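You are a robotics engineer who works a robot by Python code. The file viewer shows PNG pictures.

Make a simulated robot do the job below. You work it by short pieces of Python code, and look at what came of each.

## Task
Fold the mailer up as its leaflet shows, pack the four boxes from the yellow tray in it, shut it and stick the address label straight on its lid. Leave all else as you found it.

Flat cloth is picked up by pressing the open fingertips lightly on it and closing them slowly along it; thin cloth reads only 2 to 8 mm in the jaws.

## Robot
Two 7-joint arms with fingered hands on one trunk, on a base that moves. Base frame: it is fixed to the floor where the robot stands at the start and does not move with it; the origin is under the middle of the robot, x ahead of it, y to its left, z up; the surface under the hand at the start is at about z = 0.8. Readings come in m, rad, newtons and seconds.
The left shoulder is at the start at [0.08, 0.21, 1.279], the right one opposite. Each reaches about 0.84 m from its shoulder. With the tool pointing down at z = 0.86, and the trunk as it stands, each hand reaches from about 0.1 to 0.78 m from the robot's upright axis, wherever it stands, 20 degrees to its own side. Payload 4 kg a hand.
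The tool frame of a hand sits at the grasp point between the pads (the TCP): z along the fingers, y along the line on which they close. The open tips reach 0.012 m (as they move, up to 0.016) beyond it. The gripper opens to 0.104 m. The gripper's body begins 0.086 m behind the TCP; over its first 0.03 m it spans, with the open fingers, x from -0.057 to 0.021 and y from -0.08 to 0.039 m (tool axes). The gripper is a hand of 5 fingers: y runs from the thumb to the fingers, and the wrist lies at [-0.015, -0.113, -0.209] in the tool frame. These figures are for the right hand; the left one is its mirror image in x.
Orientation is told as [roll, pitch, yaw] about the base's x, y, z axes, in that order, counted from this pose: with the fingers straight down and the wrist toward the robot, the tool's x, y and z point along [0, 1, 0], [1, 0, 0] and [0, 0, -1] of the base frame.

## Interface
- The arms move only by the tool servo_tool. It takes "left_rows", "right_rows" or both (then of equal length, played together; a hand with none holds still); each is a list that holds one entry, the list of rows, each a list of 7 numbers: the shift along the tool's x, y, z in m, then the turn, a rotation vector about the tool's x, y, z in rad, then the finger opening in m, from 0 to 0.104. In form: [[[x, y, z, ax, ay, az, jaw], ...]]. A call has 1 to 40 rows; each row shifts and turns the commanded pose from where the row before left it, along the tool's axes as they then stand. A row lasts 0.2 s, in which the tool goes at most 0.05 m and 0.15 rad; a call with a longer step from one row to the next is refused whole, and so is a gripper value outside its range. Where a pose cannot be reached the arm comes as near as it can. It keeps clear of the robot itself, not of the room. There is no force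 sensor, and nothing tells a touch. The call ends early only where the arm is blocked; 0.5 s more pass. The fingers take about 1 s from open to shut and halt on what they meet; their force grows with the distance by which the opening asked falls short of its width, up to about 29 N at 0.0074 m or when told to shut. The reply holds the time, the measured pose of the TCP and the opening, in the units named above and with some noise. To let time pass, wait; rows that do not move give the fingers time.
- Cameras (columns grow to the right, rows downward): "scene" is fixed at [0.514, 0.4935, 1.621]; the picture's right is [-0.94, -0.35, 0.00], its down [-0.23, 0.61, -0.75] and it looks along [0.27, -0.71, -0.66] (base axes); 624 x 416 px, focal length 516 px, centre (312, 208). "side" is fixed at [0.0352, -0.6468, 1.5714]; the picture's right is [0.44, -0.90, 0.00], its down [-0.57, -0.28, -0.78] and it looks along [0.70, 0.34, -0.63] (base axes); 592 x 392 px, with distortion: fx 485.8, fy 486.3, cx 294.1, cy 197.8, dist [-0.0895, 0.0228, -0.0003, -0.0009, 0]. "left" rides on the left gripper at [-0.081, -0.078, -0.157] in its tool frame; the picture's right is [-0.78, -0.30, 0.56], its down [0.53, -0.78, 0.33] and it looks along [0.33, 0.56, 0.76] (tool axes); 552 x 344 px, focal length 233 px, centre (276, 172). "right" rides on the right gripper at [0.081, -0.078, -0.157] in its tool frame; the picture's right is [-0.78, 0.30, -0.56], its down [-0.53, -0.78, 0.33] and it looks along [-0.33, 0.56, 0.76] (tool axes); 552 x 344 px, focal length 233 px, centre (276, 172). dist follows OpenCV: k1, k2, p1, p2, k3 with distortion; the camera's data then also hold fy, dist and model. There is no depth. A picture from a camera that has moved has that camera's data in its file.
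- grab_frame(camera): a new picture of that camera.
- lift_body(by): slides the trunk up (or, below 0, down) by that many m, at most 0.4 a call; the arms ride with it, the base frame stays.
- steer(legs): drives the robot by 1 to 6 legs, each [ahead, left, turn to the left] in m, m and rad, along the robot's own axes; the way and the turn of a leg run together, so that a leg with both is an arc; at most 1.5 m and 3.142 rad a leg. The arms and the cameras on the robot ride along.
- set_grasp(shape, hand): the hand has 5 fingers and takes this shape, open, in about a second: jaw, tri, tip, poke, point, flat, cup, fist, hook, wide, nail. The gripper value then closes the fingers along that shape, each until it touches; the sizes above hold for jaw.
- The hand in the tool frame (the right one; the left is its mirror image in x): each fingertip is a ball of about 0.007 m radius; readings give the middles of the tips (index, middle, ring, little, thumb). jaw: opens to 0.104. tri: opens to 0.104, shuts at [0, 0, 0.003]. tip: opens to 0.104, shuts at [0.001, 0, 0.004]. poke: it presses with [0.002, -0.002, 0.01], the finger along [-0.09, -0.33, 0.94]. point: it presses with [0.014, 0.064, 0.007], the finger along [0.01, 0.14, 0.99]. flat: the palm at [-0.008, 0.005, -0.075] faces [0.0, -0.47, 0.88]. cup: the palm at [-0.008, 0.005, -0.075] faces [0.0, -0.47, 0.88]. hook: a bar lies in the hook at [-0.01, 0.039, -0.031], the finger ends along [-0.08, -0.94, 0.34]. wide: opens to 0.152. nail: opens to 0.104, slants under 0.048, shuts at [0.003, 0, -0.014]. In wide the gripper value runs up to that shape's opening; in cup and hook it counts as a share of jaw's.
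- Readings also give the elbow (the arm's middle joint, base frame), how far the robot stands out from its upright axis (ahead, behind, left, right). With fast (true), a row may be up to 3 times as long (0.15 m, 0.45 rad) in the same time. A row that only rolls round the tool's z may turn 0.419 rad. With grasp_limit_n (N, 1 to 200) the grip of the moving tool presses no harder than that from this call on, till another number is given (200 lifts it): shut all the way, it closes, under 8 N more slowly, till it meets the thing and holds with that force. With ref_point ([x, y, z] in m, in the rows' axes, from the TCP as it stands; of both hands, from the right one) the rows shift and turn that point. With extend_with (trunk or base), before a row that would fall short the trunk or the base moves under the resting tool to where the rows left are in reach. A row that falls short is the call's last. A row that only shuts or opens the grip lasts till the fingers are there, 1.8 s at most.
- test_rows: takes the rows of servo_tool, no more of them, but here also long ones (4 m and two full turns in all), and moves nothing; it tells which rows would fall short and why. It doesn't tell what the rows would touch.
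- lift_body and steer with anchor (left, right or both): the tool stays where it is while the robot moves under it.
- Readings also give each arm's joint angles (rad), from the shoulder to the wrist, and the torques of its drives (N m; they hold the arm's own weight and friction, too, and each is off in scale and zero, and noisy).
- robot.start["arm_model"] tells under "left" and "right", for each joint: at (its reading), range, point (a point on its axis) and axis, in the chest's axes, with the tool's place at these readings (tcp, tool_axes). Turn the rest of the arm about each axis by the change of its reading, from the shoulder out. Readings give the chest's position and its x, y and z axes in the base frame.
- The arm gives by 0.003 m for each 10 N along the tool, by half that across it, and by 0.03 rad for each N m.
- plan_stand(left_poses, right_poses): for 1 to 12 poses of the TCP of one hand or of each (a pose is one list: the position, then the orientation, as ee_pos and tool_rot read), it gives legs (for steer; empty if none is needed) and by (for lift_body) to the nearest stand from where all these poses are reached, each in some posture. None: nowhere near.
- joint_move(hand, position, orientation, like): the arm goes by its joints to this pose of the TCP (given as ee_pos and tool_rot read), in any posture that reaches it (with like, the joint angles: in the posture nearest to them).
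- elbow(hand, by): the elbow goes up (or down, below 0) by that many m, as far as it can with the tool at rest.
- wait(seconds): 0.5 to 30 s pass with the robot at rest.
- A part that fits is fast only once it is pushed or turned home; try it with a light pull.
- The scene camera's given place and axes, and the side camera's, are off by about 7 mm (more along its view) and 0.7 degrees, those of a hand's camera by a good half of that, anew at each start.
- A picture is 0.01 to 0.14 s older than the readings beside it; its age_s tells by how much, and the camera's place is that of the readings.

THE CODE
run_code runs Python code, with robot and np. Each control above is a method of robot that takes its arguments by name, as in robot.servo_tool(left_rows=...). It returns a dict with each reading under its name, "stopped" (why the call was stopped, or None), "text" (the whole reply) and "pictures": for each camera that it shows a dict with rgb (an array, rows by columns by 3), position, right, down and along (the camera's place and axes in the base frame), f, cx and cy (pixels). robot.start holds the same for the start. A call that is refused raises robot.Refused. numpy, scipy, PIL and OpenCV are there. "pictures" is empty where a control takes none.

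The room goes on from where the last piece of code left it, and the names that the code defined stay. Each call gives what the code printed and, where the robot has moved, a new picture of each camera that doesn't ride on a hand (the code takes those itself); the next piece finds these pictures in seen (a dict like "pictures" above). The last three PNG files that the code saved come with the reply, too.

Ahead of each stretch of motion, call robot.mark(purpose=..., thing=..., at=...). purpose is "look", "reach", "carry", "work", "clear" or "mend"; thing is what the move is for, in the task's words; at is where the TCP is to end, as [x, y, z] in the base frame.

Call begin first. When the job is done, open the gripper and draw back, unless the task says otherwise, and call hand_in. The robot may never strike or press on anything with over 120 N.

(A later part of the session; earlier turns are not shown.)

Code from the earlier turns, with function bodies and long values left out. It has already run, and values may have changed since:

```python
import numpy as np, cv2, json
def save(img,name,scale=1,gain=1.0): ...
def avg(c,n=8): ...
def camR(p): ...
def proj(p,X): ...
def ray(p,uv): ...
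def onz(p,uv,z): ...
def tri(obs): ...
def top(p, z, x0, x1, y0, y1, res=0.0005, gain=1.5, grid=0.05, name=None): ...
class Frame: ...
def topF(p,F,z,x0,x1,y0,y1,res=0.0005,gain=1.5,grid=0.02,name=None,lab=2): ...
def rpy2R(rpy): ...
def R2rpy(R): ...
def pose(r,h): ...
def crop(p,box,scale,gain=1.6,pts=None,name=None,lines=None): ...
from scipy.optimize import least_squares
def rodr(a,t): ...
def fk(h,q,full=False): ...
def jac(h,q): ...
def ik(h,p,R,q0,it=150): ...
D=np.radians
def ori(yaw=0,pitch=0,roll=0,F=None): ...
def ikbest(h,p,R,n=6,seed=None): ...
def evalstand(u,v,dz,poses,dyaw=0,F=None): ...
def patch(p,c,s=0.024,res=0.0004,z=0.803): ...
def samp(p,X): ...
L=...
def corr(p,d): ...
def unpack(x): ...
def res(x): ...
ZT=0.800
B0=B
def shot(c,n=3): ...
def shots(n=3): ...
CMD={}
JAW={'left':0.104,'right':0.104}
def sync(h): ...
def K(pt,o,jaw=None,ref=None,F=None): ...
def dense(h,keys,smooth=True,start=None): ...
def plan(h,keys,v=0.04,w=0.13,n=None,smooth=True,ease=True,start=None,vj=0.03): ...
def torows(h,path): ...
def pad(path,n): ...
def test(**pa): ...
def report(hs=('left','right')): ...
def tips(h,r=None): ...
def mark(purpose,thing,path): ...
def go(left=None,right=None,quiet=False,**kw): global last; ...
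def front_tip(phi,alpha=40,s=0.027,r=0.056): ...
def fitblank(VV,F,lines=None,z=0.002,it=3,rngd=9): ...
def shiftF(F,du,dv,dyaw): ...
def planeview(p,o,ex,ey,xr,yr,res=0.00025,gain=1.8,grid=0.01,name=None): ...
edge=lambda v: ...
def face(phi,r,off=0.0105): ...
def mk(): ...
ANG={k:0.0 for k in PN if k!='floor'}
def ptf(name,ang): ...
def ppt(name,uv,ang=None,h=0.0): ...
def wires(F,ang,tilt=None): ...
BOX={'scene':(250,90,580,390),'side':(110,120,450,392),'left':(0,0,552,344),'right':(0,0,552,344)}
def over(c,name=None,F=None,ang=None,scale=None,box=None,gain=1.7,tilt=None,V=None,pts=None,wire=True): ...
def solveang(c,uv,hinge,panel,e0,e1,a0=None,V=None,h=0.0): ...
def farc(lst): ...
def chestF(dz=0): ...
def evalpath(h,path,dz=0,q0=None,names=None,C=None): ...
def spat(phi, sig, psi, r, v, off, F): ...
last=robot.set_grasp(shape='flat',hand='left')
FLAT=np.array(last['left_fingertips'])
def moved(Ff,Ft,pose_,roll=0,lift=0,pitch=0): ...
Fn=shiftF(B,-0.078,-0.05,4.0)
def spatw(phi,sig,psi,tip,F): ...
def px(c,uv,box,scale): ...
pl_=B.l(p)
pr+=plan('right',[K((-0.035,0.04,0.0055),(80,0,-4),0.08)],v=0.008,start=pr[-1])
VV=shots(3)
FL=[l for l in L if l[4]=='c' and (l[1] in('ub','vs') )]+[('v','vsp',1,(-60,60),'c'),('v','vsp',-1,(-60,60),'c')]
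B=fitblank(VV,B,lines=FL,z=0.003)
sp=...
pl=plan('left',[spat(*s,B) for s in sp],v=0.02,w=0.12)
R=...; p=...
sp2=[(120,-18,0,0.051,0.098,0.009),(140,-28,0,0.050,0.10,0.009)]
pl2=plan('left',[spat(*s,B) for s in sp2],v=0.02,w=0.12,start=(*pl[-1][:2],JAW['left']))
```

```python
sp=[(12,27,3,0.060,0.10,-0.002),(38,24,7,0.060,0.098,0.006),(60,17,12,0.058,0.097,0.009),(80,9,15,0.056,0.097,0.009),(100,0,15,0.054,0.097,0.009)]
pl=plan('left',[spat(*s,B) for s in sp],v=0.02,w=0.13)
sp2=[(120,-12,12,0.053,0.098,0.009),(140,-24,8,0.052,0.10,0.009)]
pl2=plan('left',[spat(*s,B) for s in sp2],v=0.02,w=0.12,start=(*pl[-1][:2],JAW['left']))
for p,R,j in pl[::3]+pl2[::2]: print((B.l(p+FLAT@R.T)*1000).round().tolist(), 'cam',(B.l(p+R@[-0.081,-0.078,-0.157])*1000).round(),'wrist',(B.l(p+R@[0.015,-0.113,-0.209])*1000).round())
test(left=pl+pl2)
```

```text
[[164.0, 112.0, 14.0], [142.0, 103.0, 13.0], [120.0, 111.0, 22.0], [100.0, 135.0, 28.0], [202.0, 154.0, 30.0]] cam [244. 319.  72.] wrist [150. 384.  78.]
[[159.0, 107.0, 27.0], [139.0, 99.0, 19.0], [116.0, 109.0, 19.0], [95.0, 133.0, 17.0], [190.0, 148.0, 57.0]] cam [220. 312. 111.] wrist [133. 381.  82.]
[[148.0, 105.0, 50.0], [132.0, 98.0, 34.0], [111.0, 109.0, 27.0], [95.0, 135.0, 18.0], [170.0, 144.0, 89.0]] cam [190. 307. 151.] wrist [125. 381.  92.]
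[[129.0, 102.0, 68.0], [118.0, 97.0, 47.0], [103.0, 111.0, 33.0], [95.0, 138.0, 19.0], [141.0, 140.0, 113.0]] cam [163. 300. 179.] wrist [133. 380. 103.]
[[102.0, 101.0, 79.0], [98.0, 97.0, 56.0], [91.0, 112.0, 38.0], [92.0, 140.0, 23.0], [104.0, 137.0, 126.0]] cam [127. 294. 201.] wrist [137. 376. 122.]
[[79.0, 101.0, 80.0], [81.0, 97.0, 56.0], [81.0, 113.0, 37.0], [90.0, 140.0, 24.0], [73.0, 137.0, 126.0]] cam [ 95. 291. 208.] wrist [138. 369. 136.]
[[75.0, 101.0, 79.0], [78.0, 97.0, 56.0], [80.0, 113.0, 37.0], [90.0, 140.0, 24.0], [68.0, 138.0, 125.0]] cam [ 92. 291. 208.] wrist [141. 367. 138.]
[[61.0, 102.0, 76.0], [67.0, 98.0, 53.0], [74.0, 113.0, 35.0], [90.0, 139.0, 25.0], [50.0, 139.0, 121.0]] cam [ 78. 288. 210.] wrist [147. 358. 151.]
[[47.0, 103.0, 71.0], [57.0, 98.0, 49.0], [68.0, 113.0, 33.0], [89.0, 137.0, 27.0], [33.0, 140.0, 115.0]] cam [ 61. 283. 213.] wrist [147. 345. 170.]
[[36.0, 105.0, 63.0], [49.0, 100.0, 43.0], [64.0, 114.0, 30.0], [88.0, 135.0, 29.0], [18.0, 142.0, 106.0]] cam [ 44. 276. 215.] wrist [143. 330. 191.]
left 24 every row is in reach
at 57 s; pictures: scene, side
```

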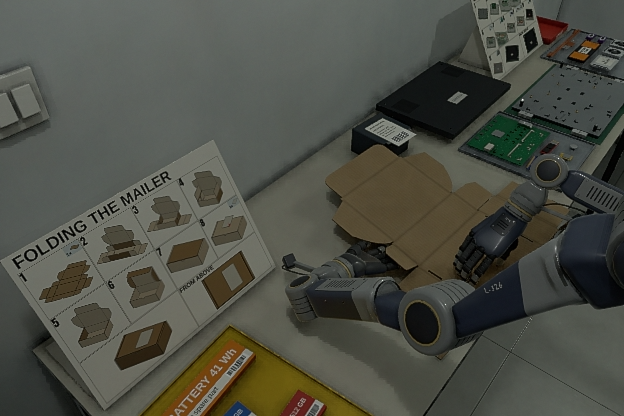

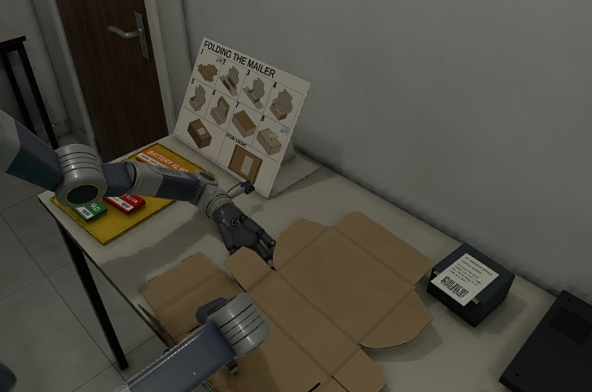

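```python
mark('work','mailer back wall',pl)
go(left=pl)
VV=shots(3)
B=fitblank(VV,B,lines=FL,z=0.003)
ANG['back']=98
over('side','a.png',box=(60,60,450,392),scale=3.4); over('scene','b.png',box=(230,60,600,416),scale=3.2); over('right','c.png');
```

```text
t 61.2 chest z 1.2784
left tcp [ 14.3 175.5  78.9] ypr [-59.3   7.8 -74. ] err [-1.   1.6  2.4] [-0.3 -0.1  0.1] gap 0.0001 q [ 0.64  0.58 -0.82  0.78  1.62 -1.73 -0.47] tau [-0.46, 5.78, 1.05, 7.16, 0.74, -1.1, -0.27]
right tcp [-34.1  45.8  13.4] ypr [79.5  0.2 -4.5] err [0.4 2.6 7.9] [-0.3 -0.4  0.1] gap 0.0732 q [-0.52  0.07  0.31  1.59  0.59 -1.45 -1.39] tau [-0.35, -0.92, 0.49, -1.01, -1.58, 0.11, -0.22]
n 3 med 0.97 pose in B0 [-151.6  -99.3    0. ] 8.59
at 61 s; pictures: scene, side, a.png, b.png, c.png
```

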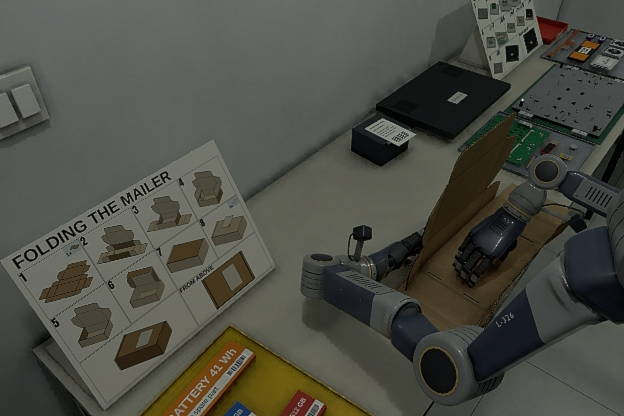

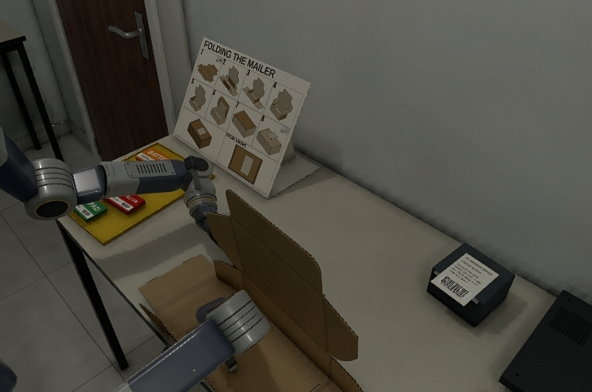

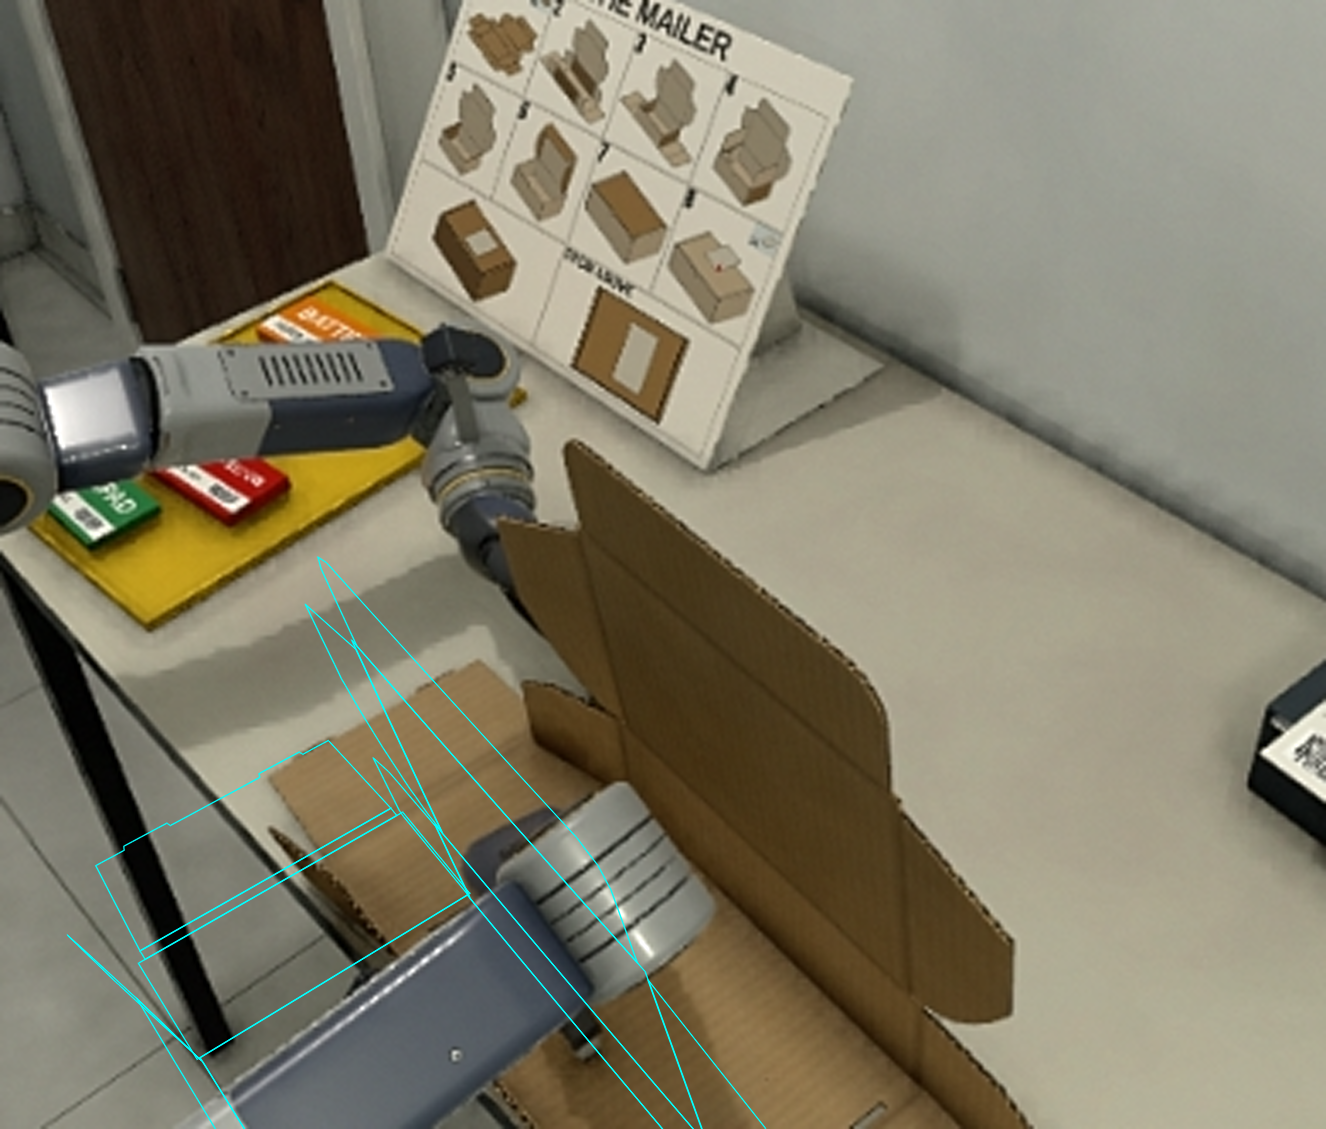

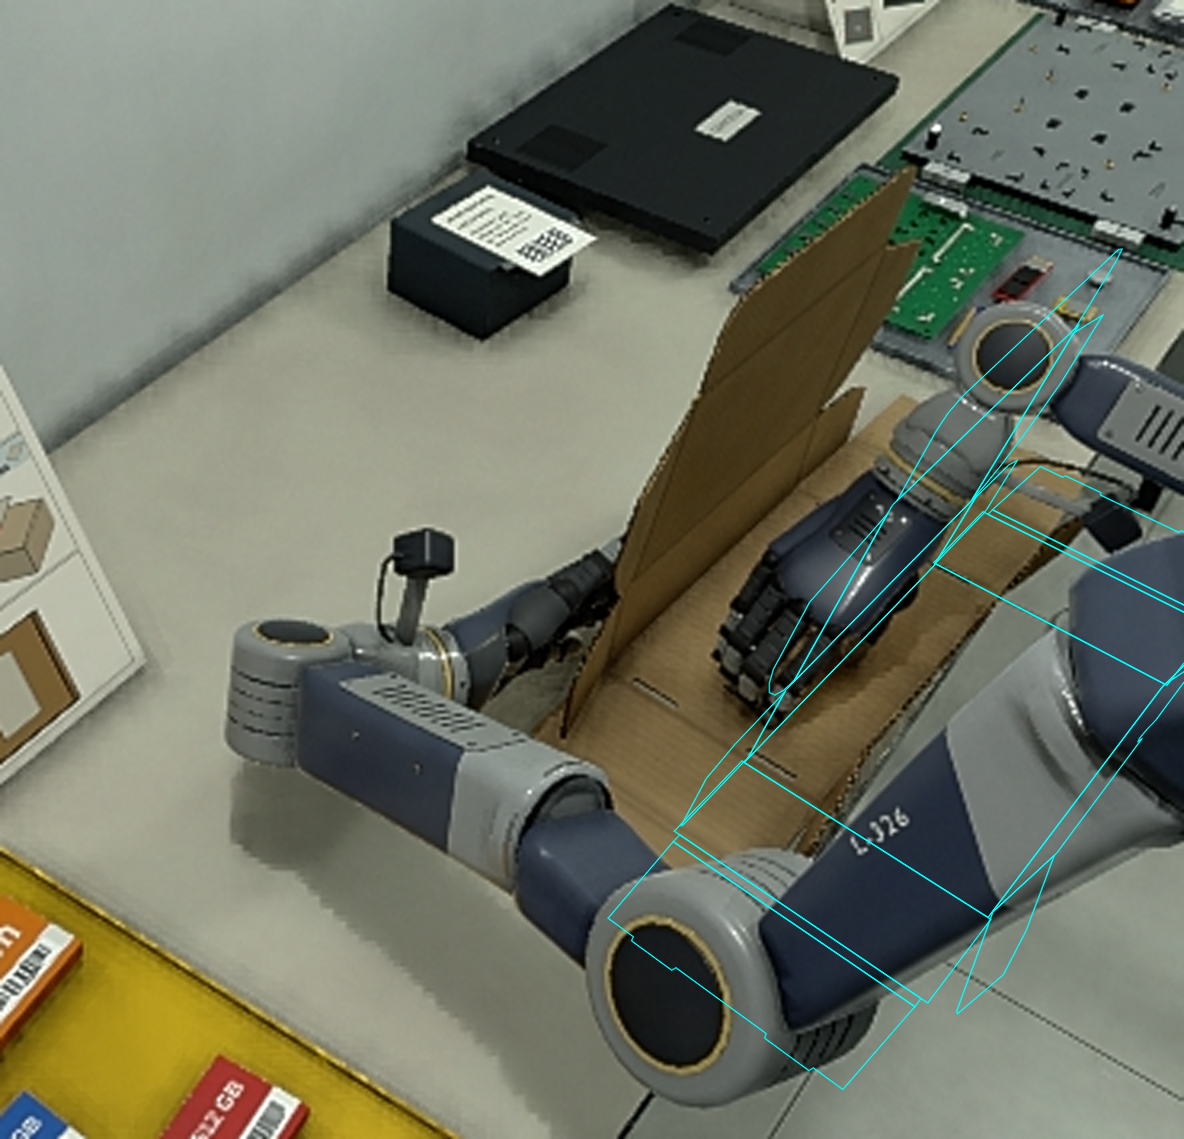

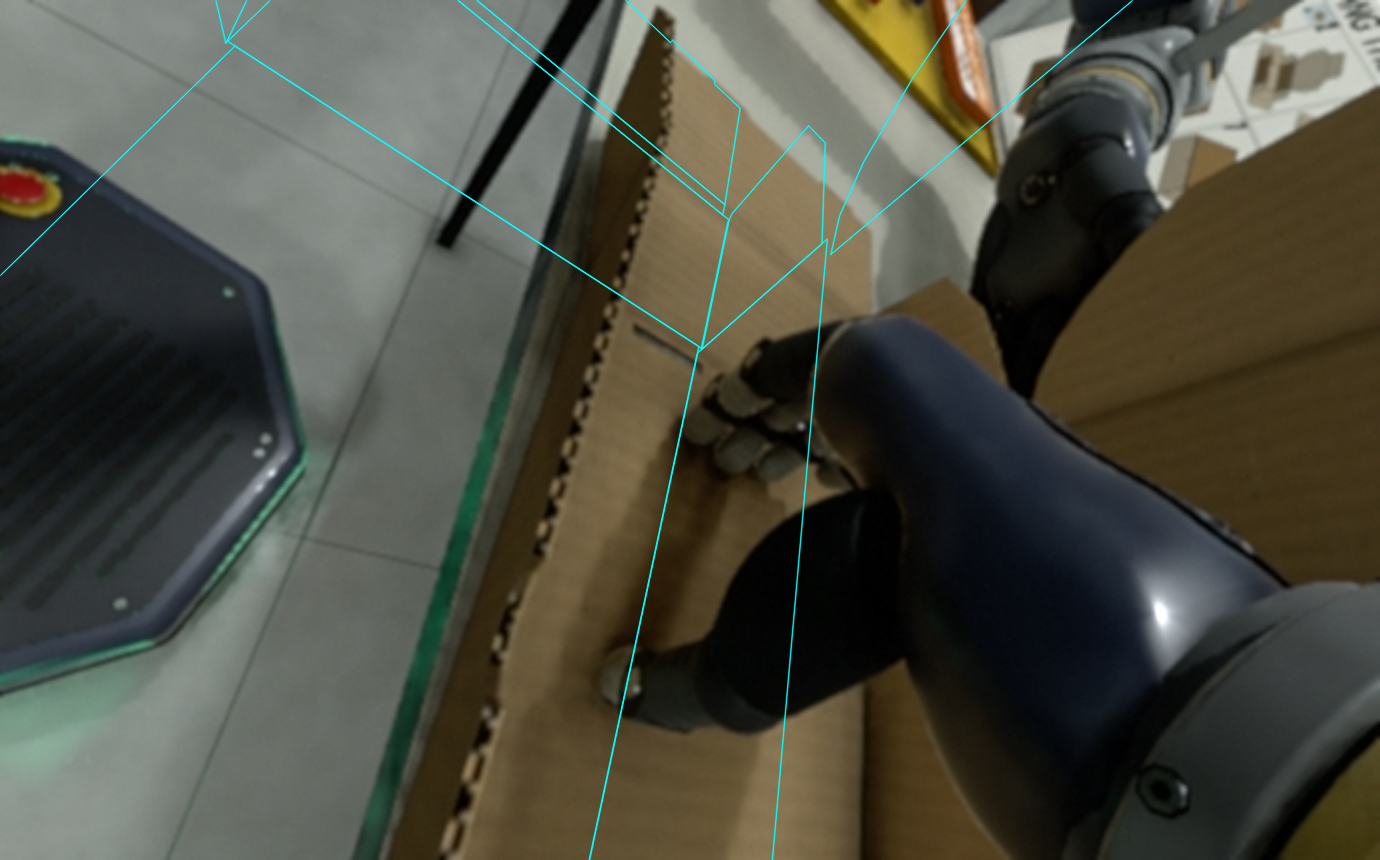

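```python
def fitpts(obs,hinges,F,V=None,pose_free=True,show=True):
    V=V or VV
    def f(x):
        Fx=Frame(F.o[0]+x[0]/1000,F.o[1]+x[1]/1000,F.yaw+D(x[2]),ZT); an=dict(ANG); an.update(zip(hinges,x[3:])); r=[]
        for c,uv,pn,fl in obs: r+=list(proj(V[c],Fx.w(ppt(pn,fl,an)))-uv)
        return np.r_[r,x[:3]*(0.01 if pose_free else 100),0.005*(x[3:]-a0)]
    a0=np.array([ANG[h] for h in hinges],float)
    s=least_squares(f,np.r_[0,0,0,a0],loss='soft_l1'); x=s.x
    ANG.update({h:round(float(a),1) for h,a in zip(hinges,x[3:])})
    Fx=Frame(F.o[0]+x[0]/1000,F.o[1]+x[1]/1000,F.yaw+D(x[2]),ZT)
    if show: print('shift',(F.l(Fx.o)[:2]*1000).round(1),round(x[2],2),{h:ANG[h] for h in hinges},'res',np.abs(s.fun[:2*len(obs)]).reshape(-1,2).max(1).round(1))
    return Fx
BOX['side']=(60,60,450,392); BOX['scene']=(230,60,600,416); SC={'side':3.4,'scene':3.2,'left':2.5,'right':2.5}
def Q(c,u,v,pn,fl): return (c,np.array([u,v])/SC[c]+BOX[c][:2],pn,fl)
def ov(c,name,**k): return over(c,name,scale=SC[c],**k)
Bprev=Frame(*B0.w([-0.0375,-0.0844,0])[:2],B0.yaw+D(9.53),ZT)
B=fitpts([Q('side',268,778,'inL',(-75.5,280)),Q('side',479,660,'inL',(75.5,280)),Q('side',498,517,'dL',(287,180)),Q('side',580,528,'lid',(313,113)),Q('side',893,795,'lid',(313,-113)),Q('side',1014,942,'dR',(287,-180)),Q('side',915,1000,'back',(156.3,-116)),Q('side',523,682,'ebL',(139,199)),
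Q('scene',655,692,'floor',(44,120)),Q('scene',772,765,'floor',(-44,120)),Q('scene',920,241,'dR',(287,-180)),Q('right',668,348,'floor',(-44,120)),Q('right',500,660,'front',(-156.5,-10)),Q('right',512,592,'front',(-156.5,10))],['back','lid','dL','ebL','front'],Bprev)
report()
ov('side','a.png'); ov('scene','b.png');
```

```text
shift [-1.8 -0.4] -0.14 {'back': 92.7, 'lid': 3.3, 'dL': 11.5, 'ebL': 13.9, 'front': 77.2} res [ 0.4  0.5  0.7  0.5  2.4  0.7  0.6  0.1  0.9  0.5  1.7  0.4 16.  13. ]
left tcp [ 15.6 175.9  78.9] ypr [-59.1   7.8 -74. ] err [-1.   1.6  2.4] [-0.3 -0.1  0.1] gap 0.0001 q [ 0.64  0.58 -0.82  0.78  1.62 -1.73 -0.47] tau [-0.46, 5.78, 1.05, 7.16, 0.74, -1.1, -0.27]
right tcp [-32.4  46.1  13.4] ypr [79.6  0.2 -4.5] err [0.4 2.6 7.9] [-0.3 -0.4  0.1] gap 0.0732 q [-0.52  0.07  0.31  1.59  0.59 -1.45 -1.39] tau [-0.35, -0.92, 0.49, -1.01, -1.58, 0.11, -0.22]
at 61 s; pictures: a.png, b.png
```

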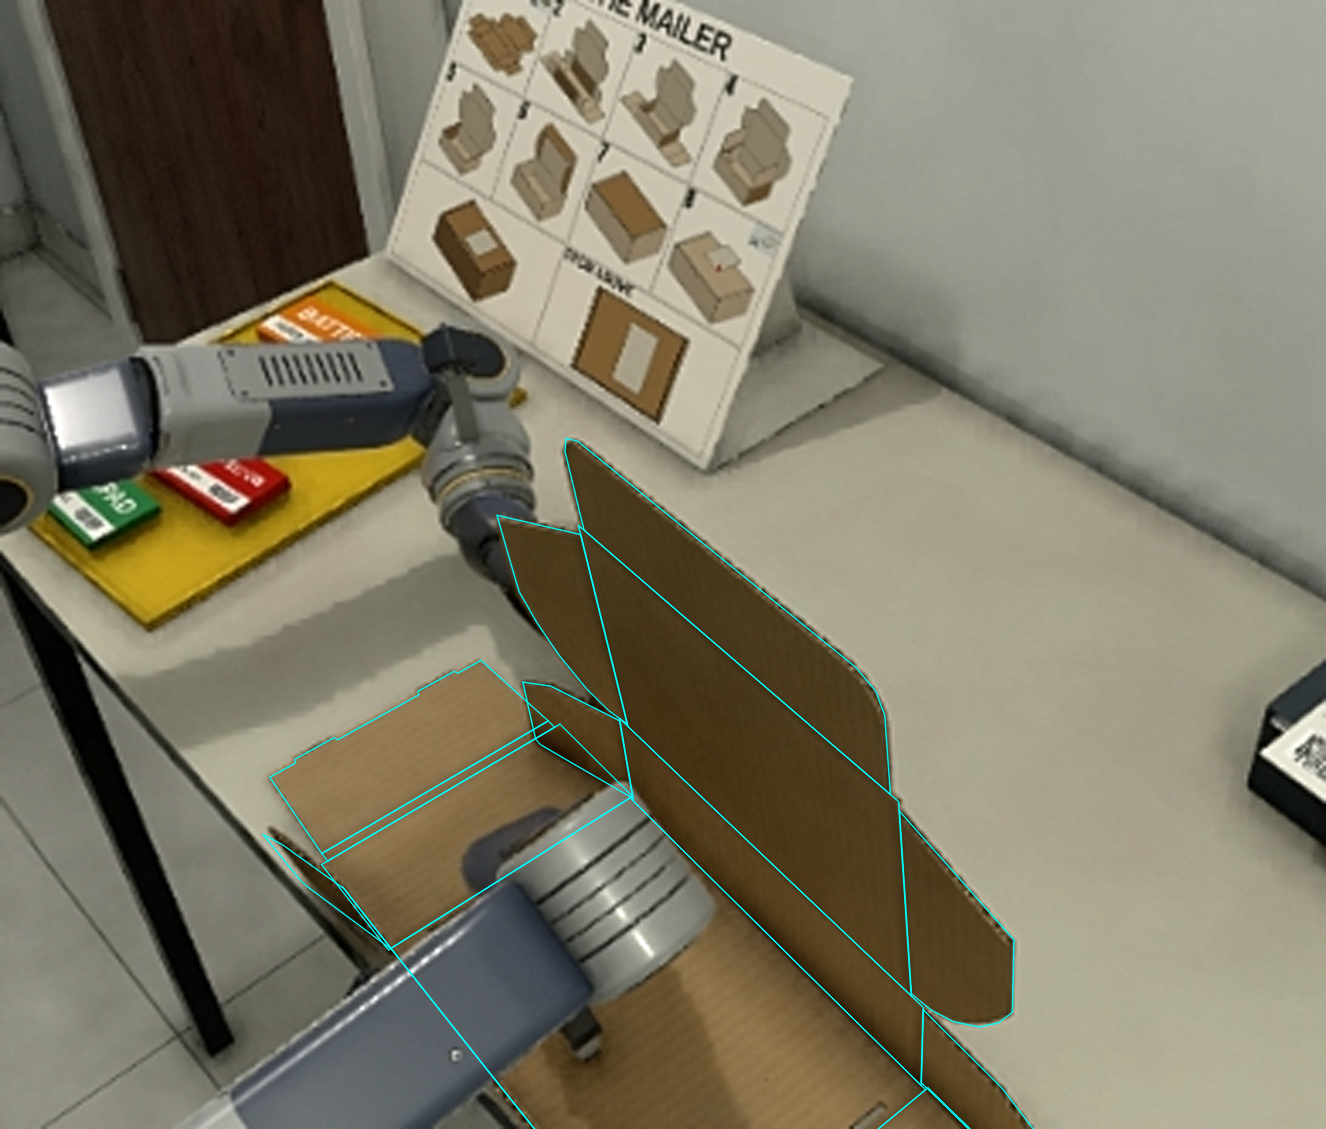

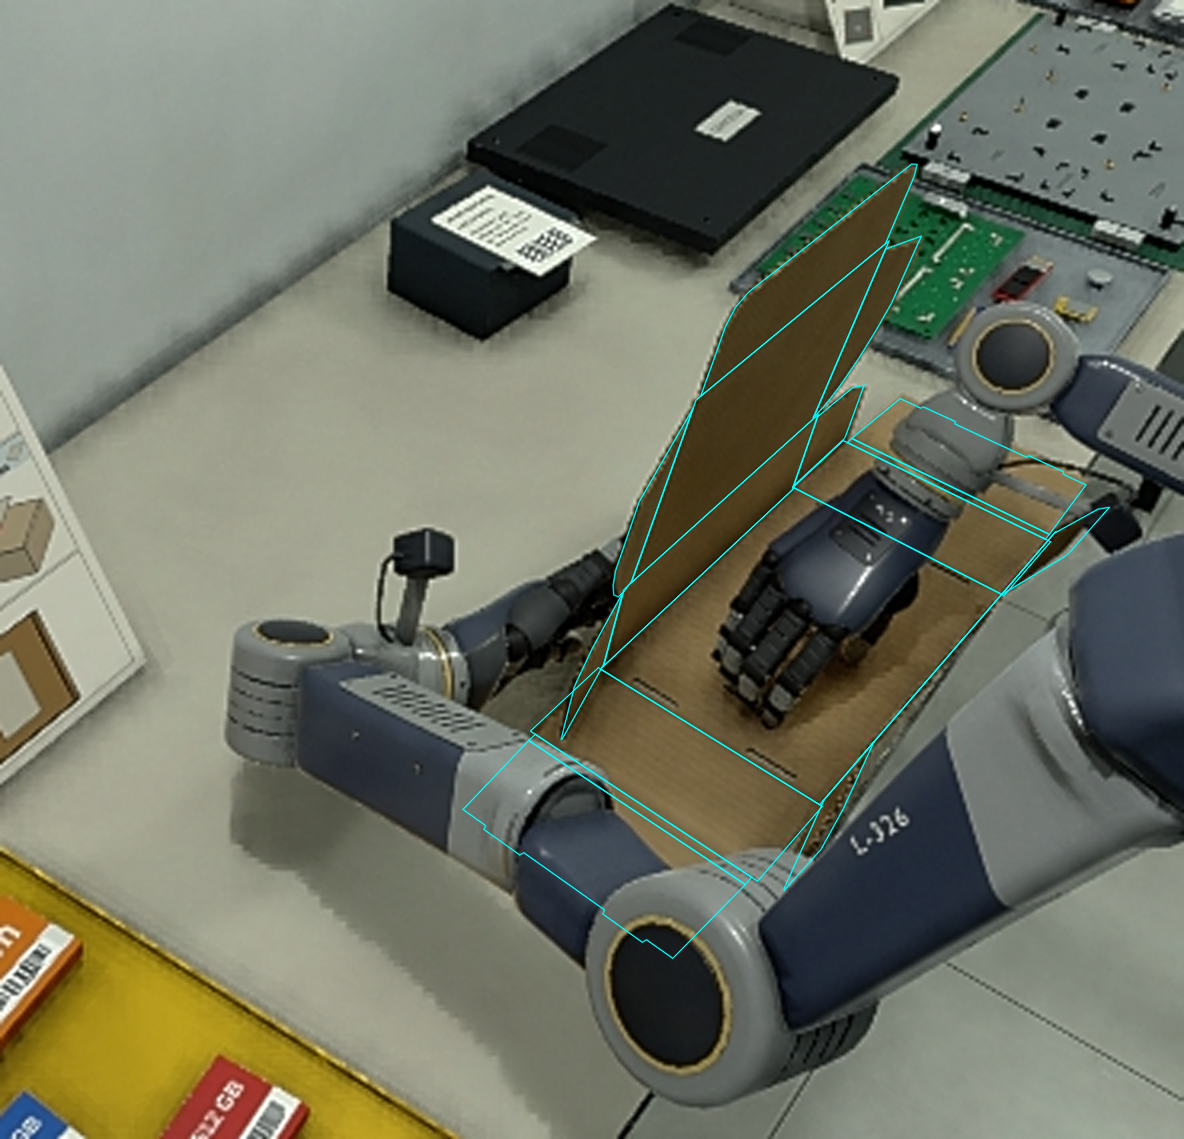

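```python
sp2=[(120,-12,12,0.054,0.098,0.009),(137,-22,9,0.053,0.10,0.009)]
pl2=plan('left',[spat(*s,B) for s in sp2],v=0.015,w=0.11)
mark('work','mailer back wall',pl2)
go(left=pl2)
VV=shots(3)
ANG.update(back=128,lid=-25,dL=0,ebL=0)
ov('side','a.png'); ov('scene','b.png'); ov('right','c.png');
```

```text
t 63.3 chest z 1.2785
left tcp [ 17.6 197.6  51.1] ypr [-77.1  -0.2 -42.7] err [5.4 1.3 8.1] [-1.9 -0.1  2.2] gap 0.0001 q [ 0.68  0.6  -0.92  1.    1.38 -1.69 -0.87] tau [-1.35, 1.6, -3.16, 3.13, -2.07, -3.41, -0.94]
right tcp [-31.1  47.1  18.8] ypr [79.9 -1.1 -4.4] err [ 1.7  3.6 13.3] [ 1.1 -0.6  0.3] gap 0.0777 q [-0.51  0.07  0.32  1.6   0.62 -1.46 -1.4 ] tau [-0.29, -2.52, 0.45, -3.07, -2.89, 0.1, -0.27]
at 63 s; pictures: scene, side, a.png, b.png, c.png
```

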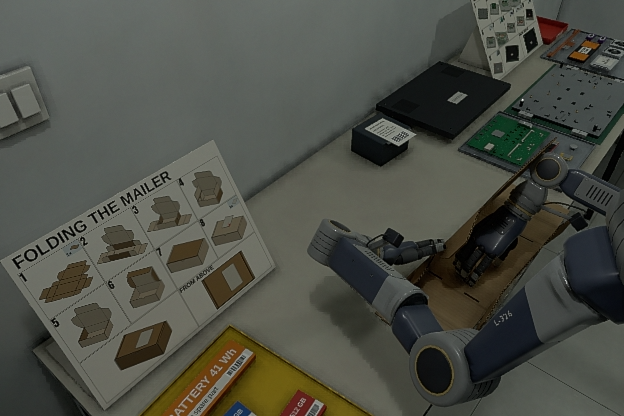

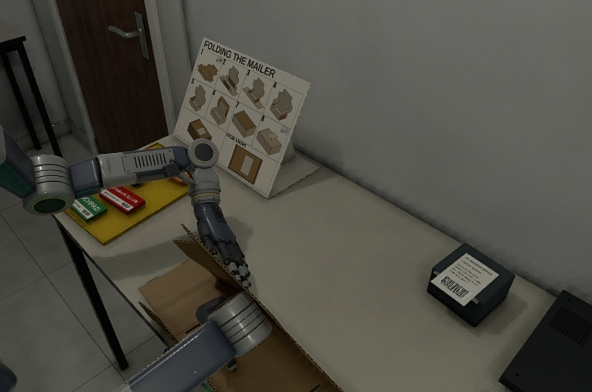

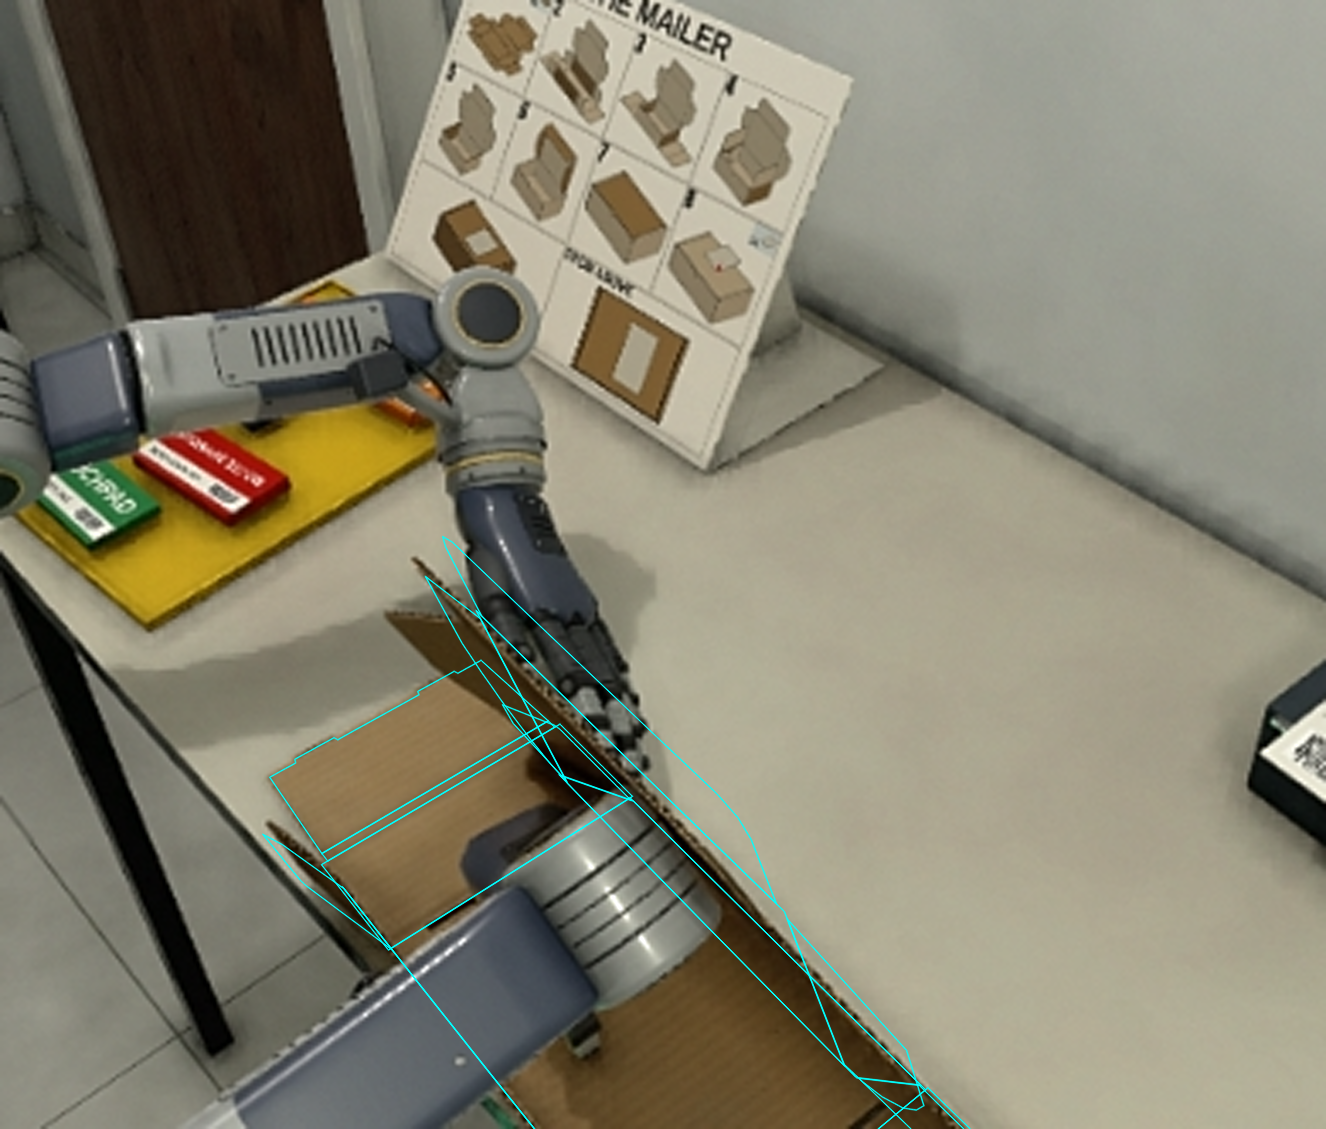

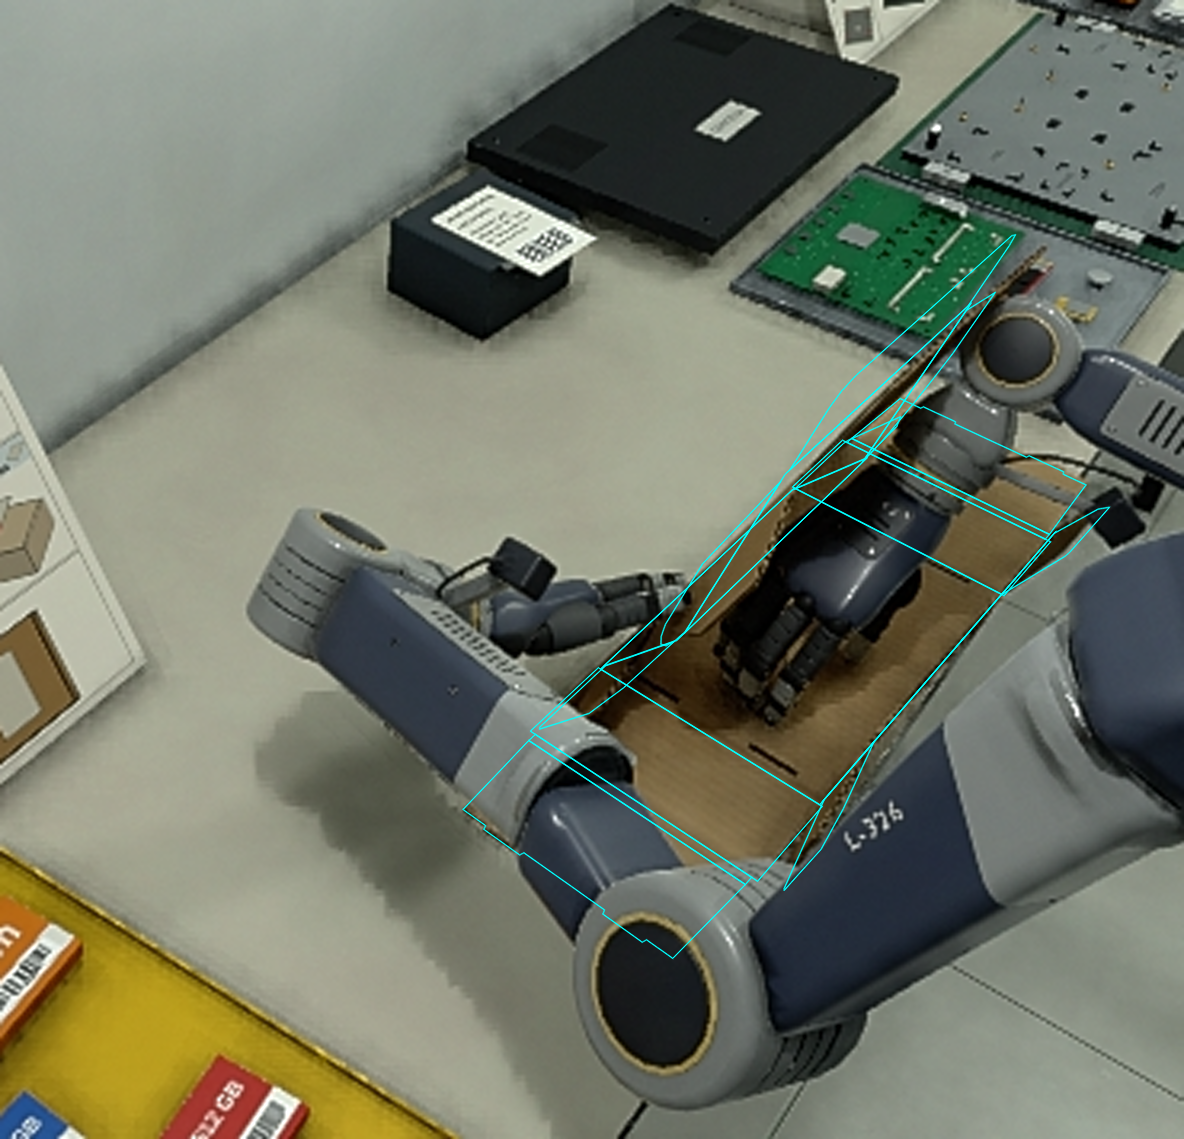

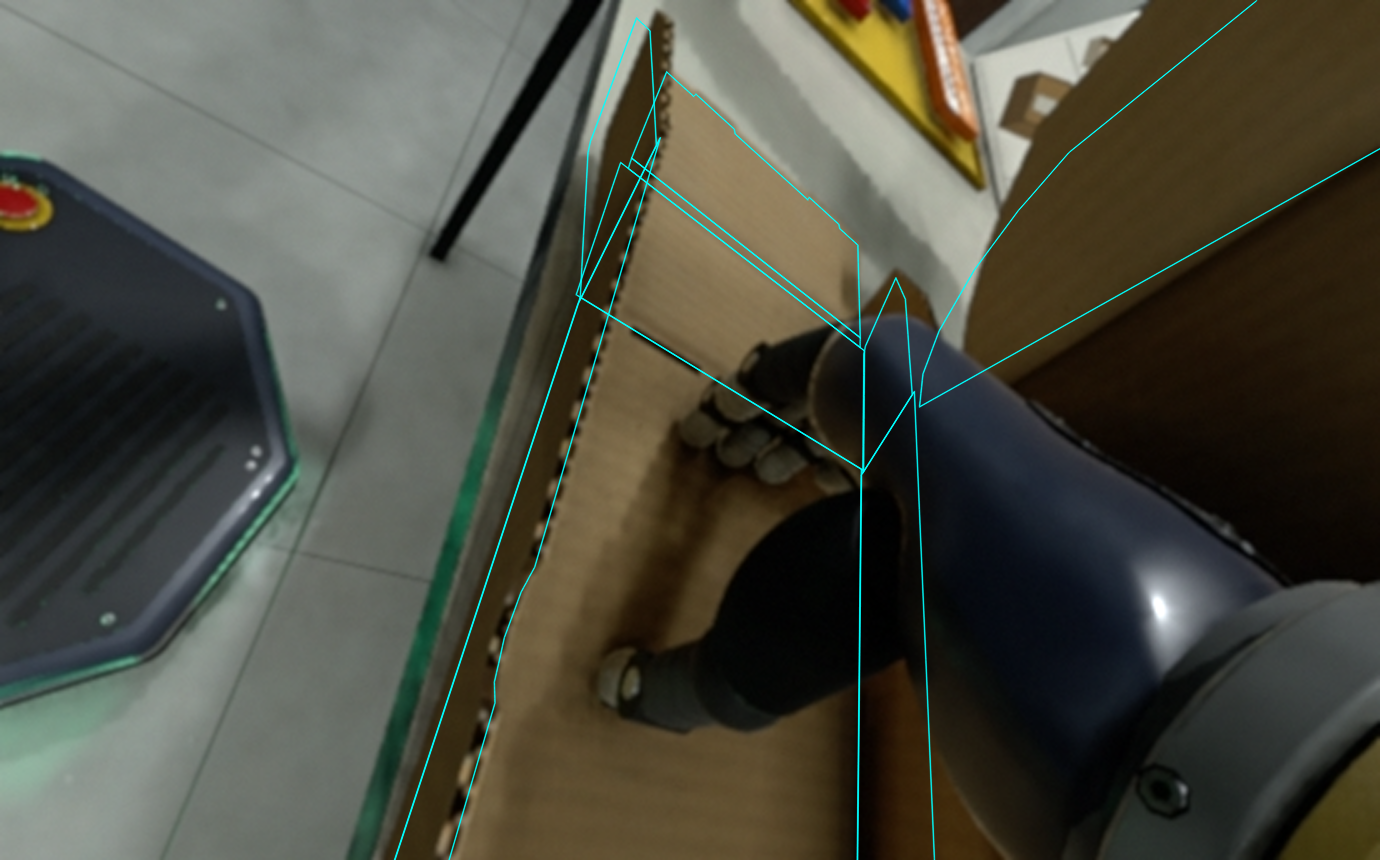

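```python
over('side','a.png',box=(130,200,350,392),scale=6,wire=False,gain=2.3); over('scene','b.png',box=(380,120,600,360),scale=5,wire=False,gain=2.6); ov('left','c.png',wire=False,gain=1.8)
p,R=pose(last,'left'); print((B.l(p+FLAT@R.T)*1000).round()); print((B.l(tips('right'))*1000).round())
```

```text
[[ 45. 108.  75.]
 [ 58. 103.  55.]
 [ 73. 117.  42.]
 [ 95. 139.  39.]
 [ 26. 145. 117.]]
[[-28.  92.  15.]
 [-11.  90.  17.]
 [  4.  88.  22.]
 [ 18.  86.  38.]
 [-38.   5.  14.]]
at 63 s; pictures: a.png, b.png, c.png
```

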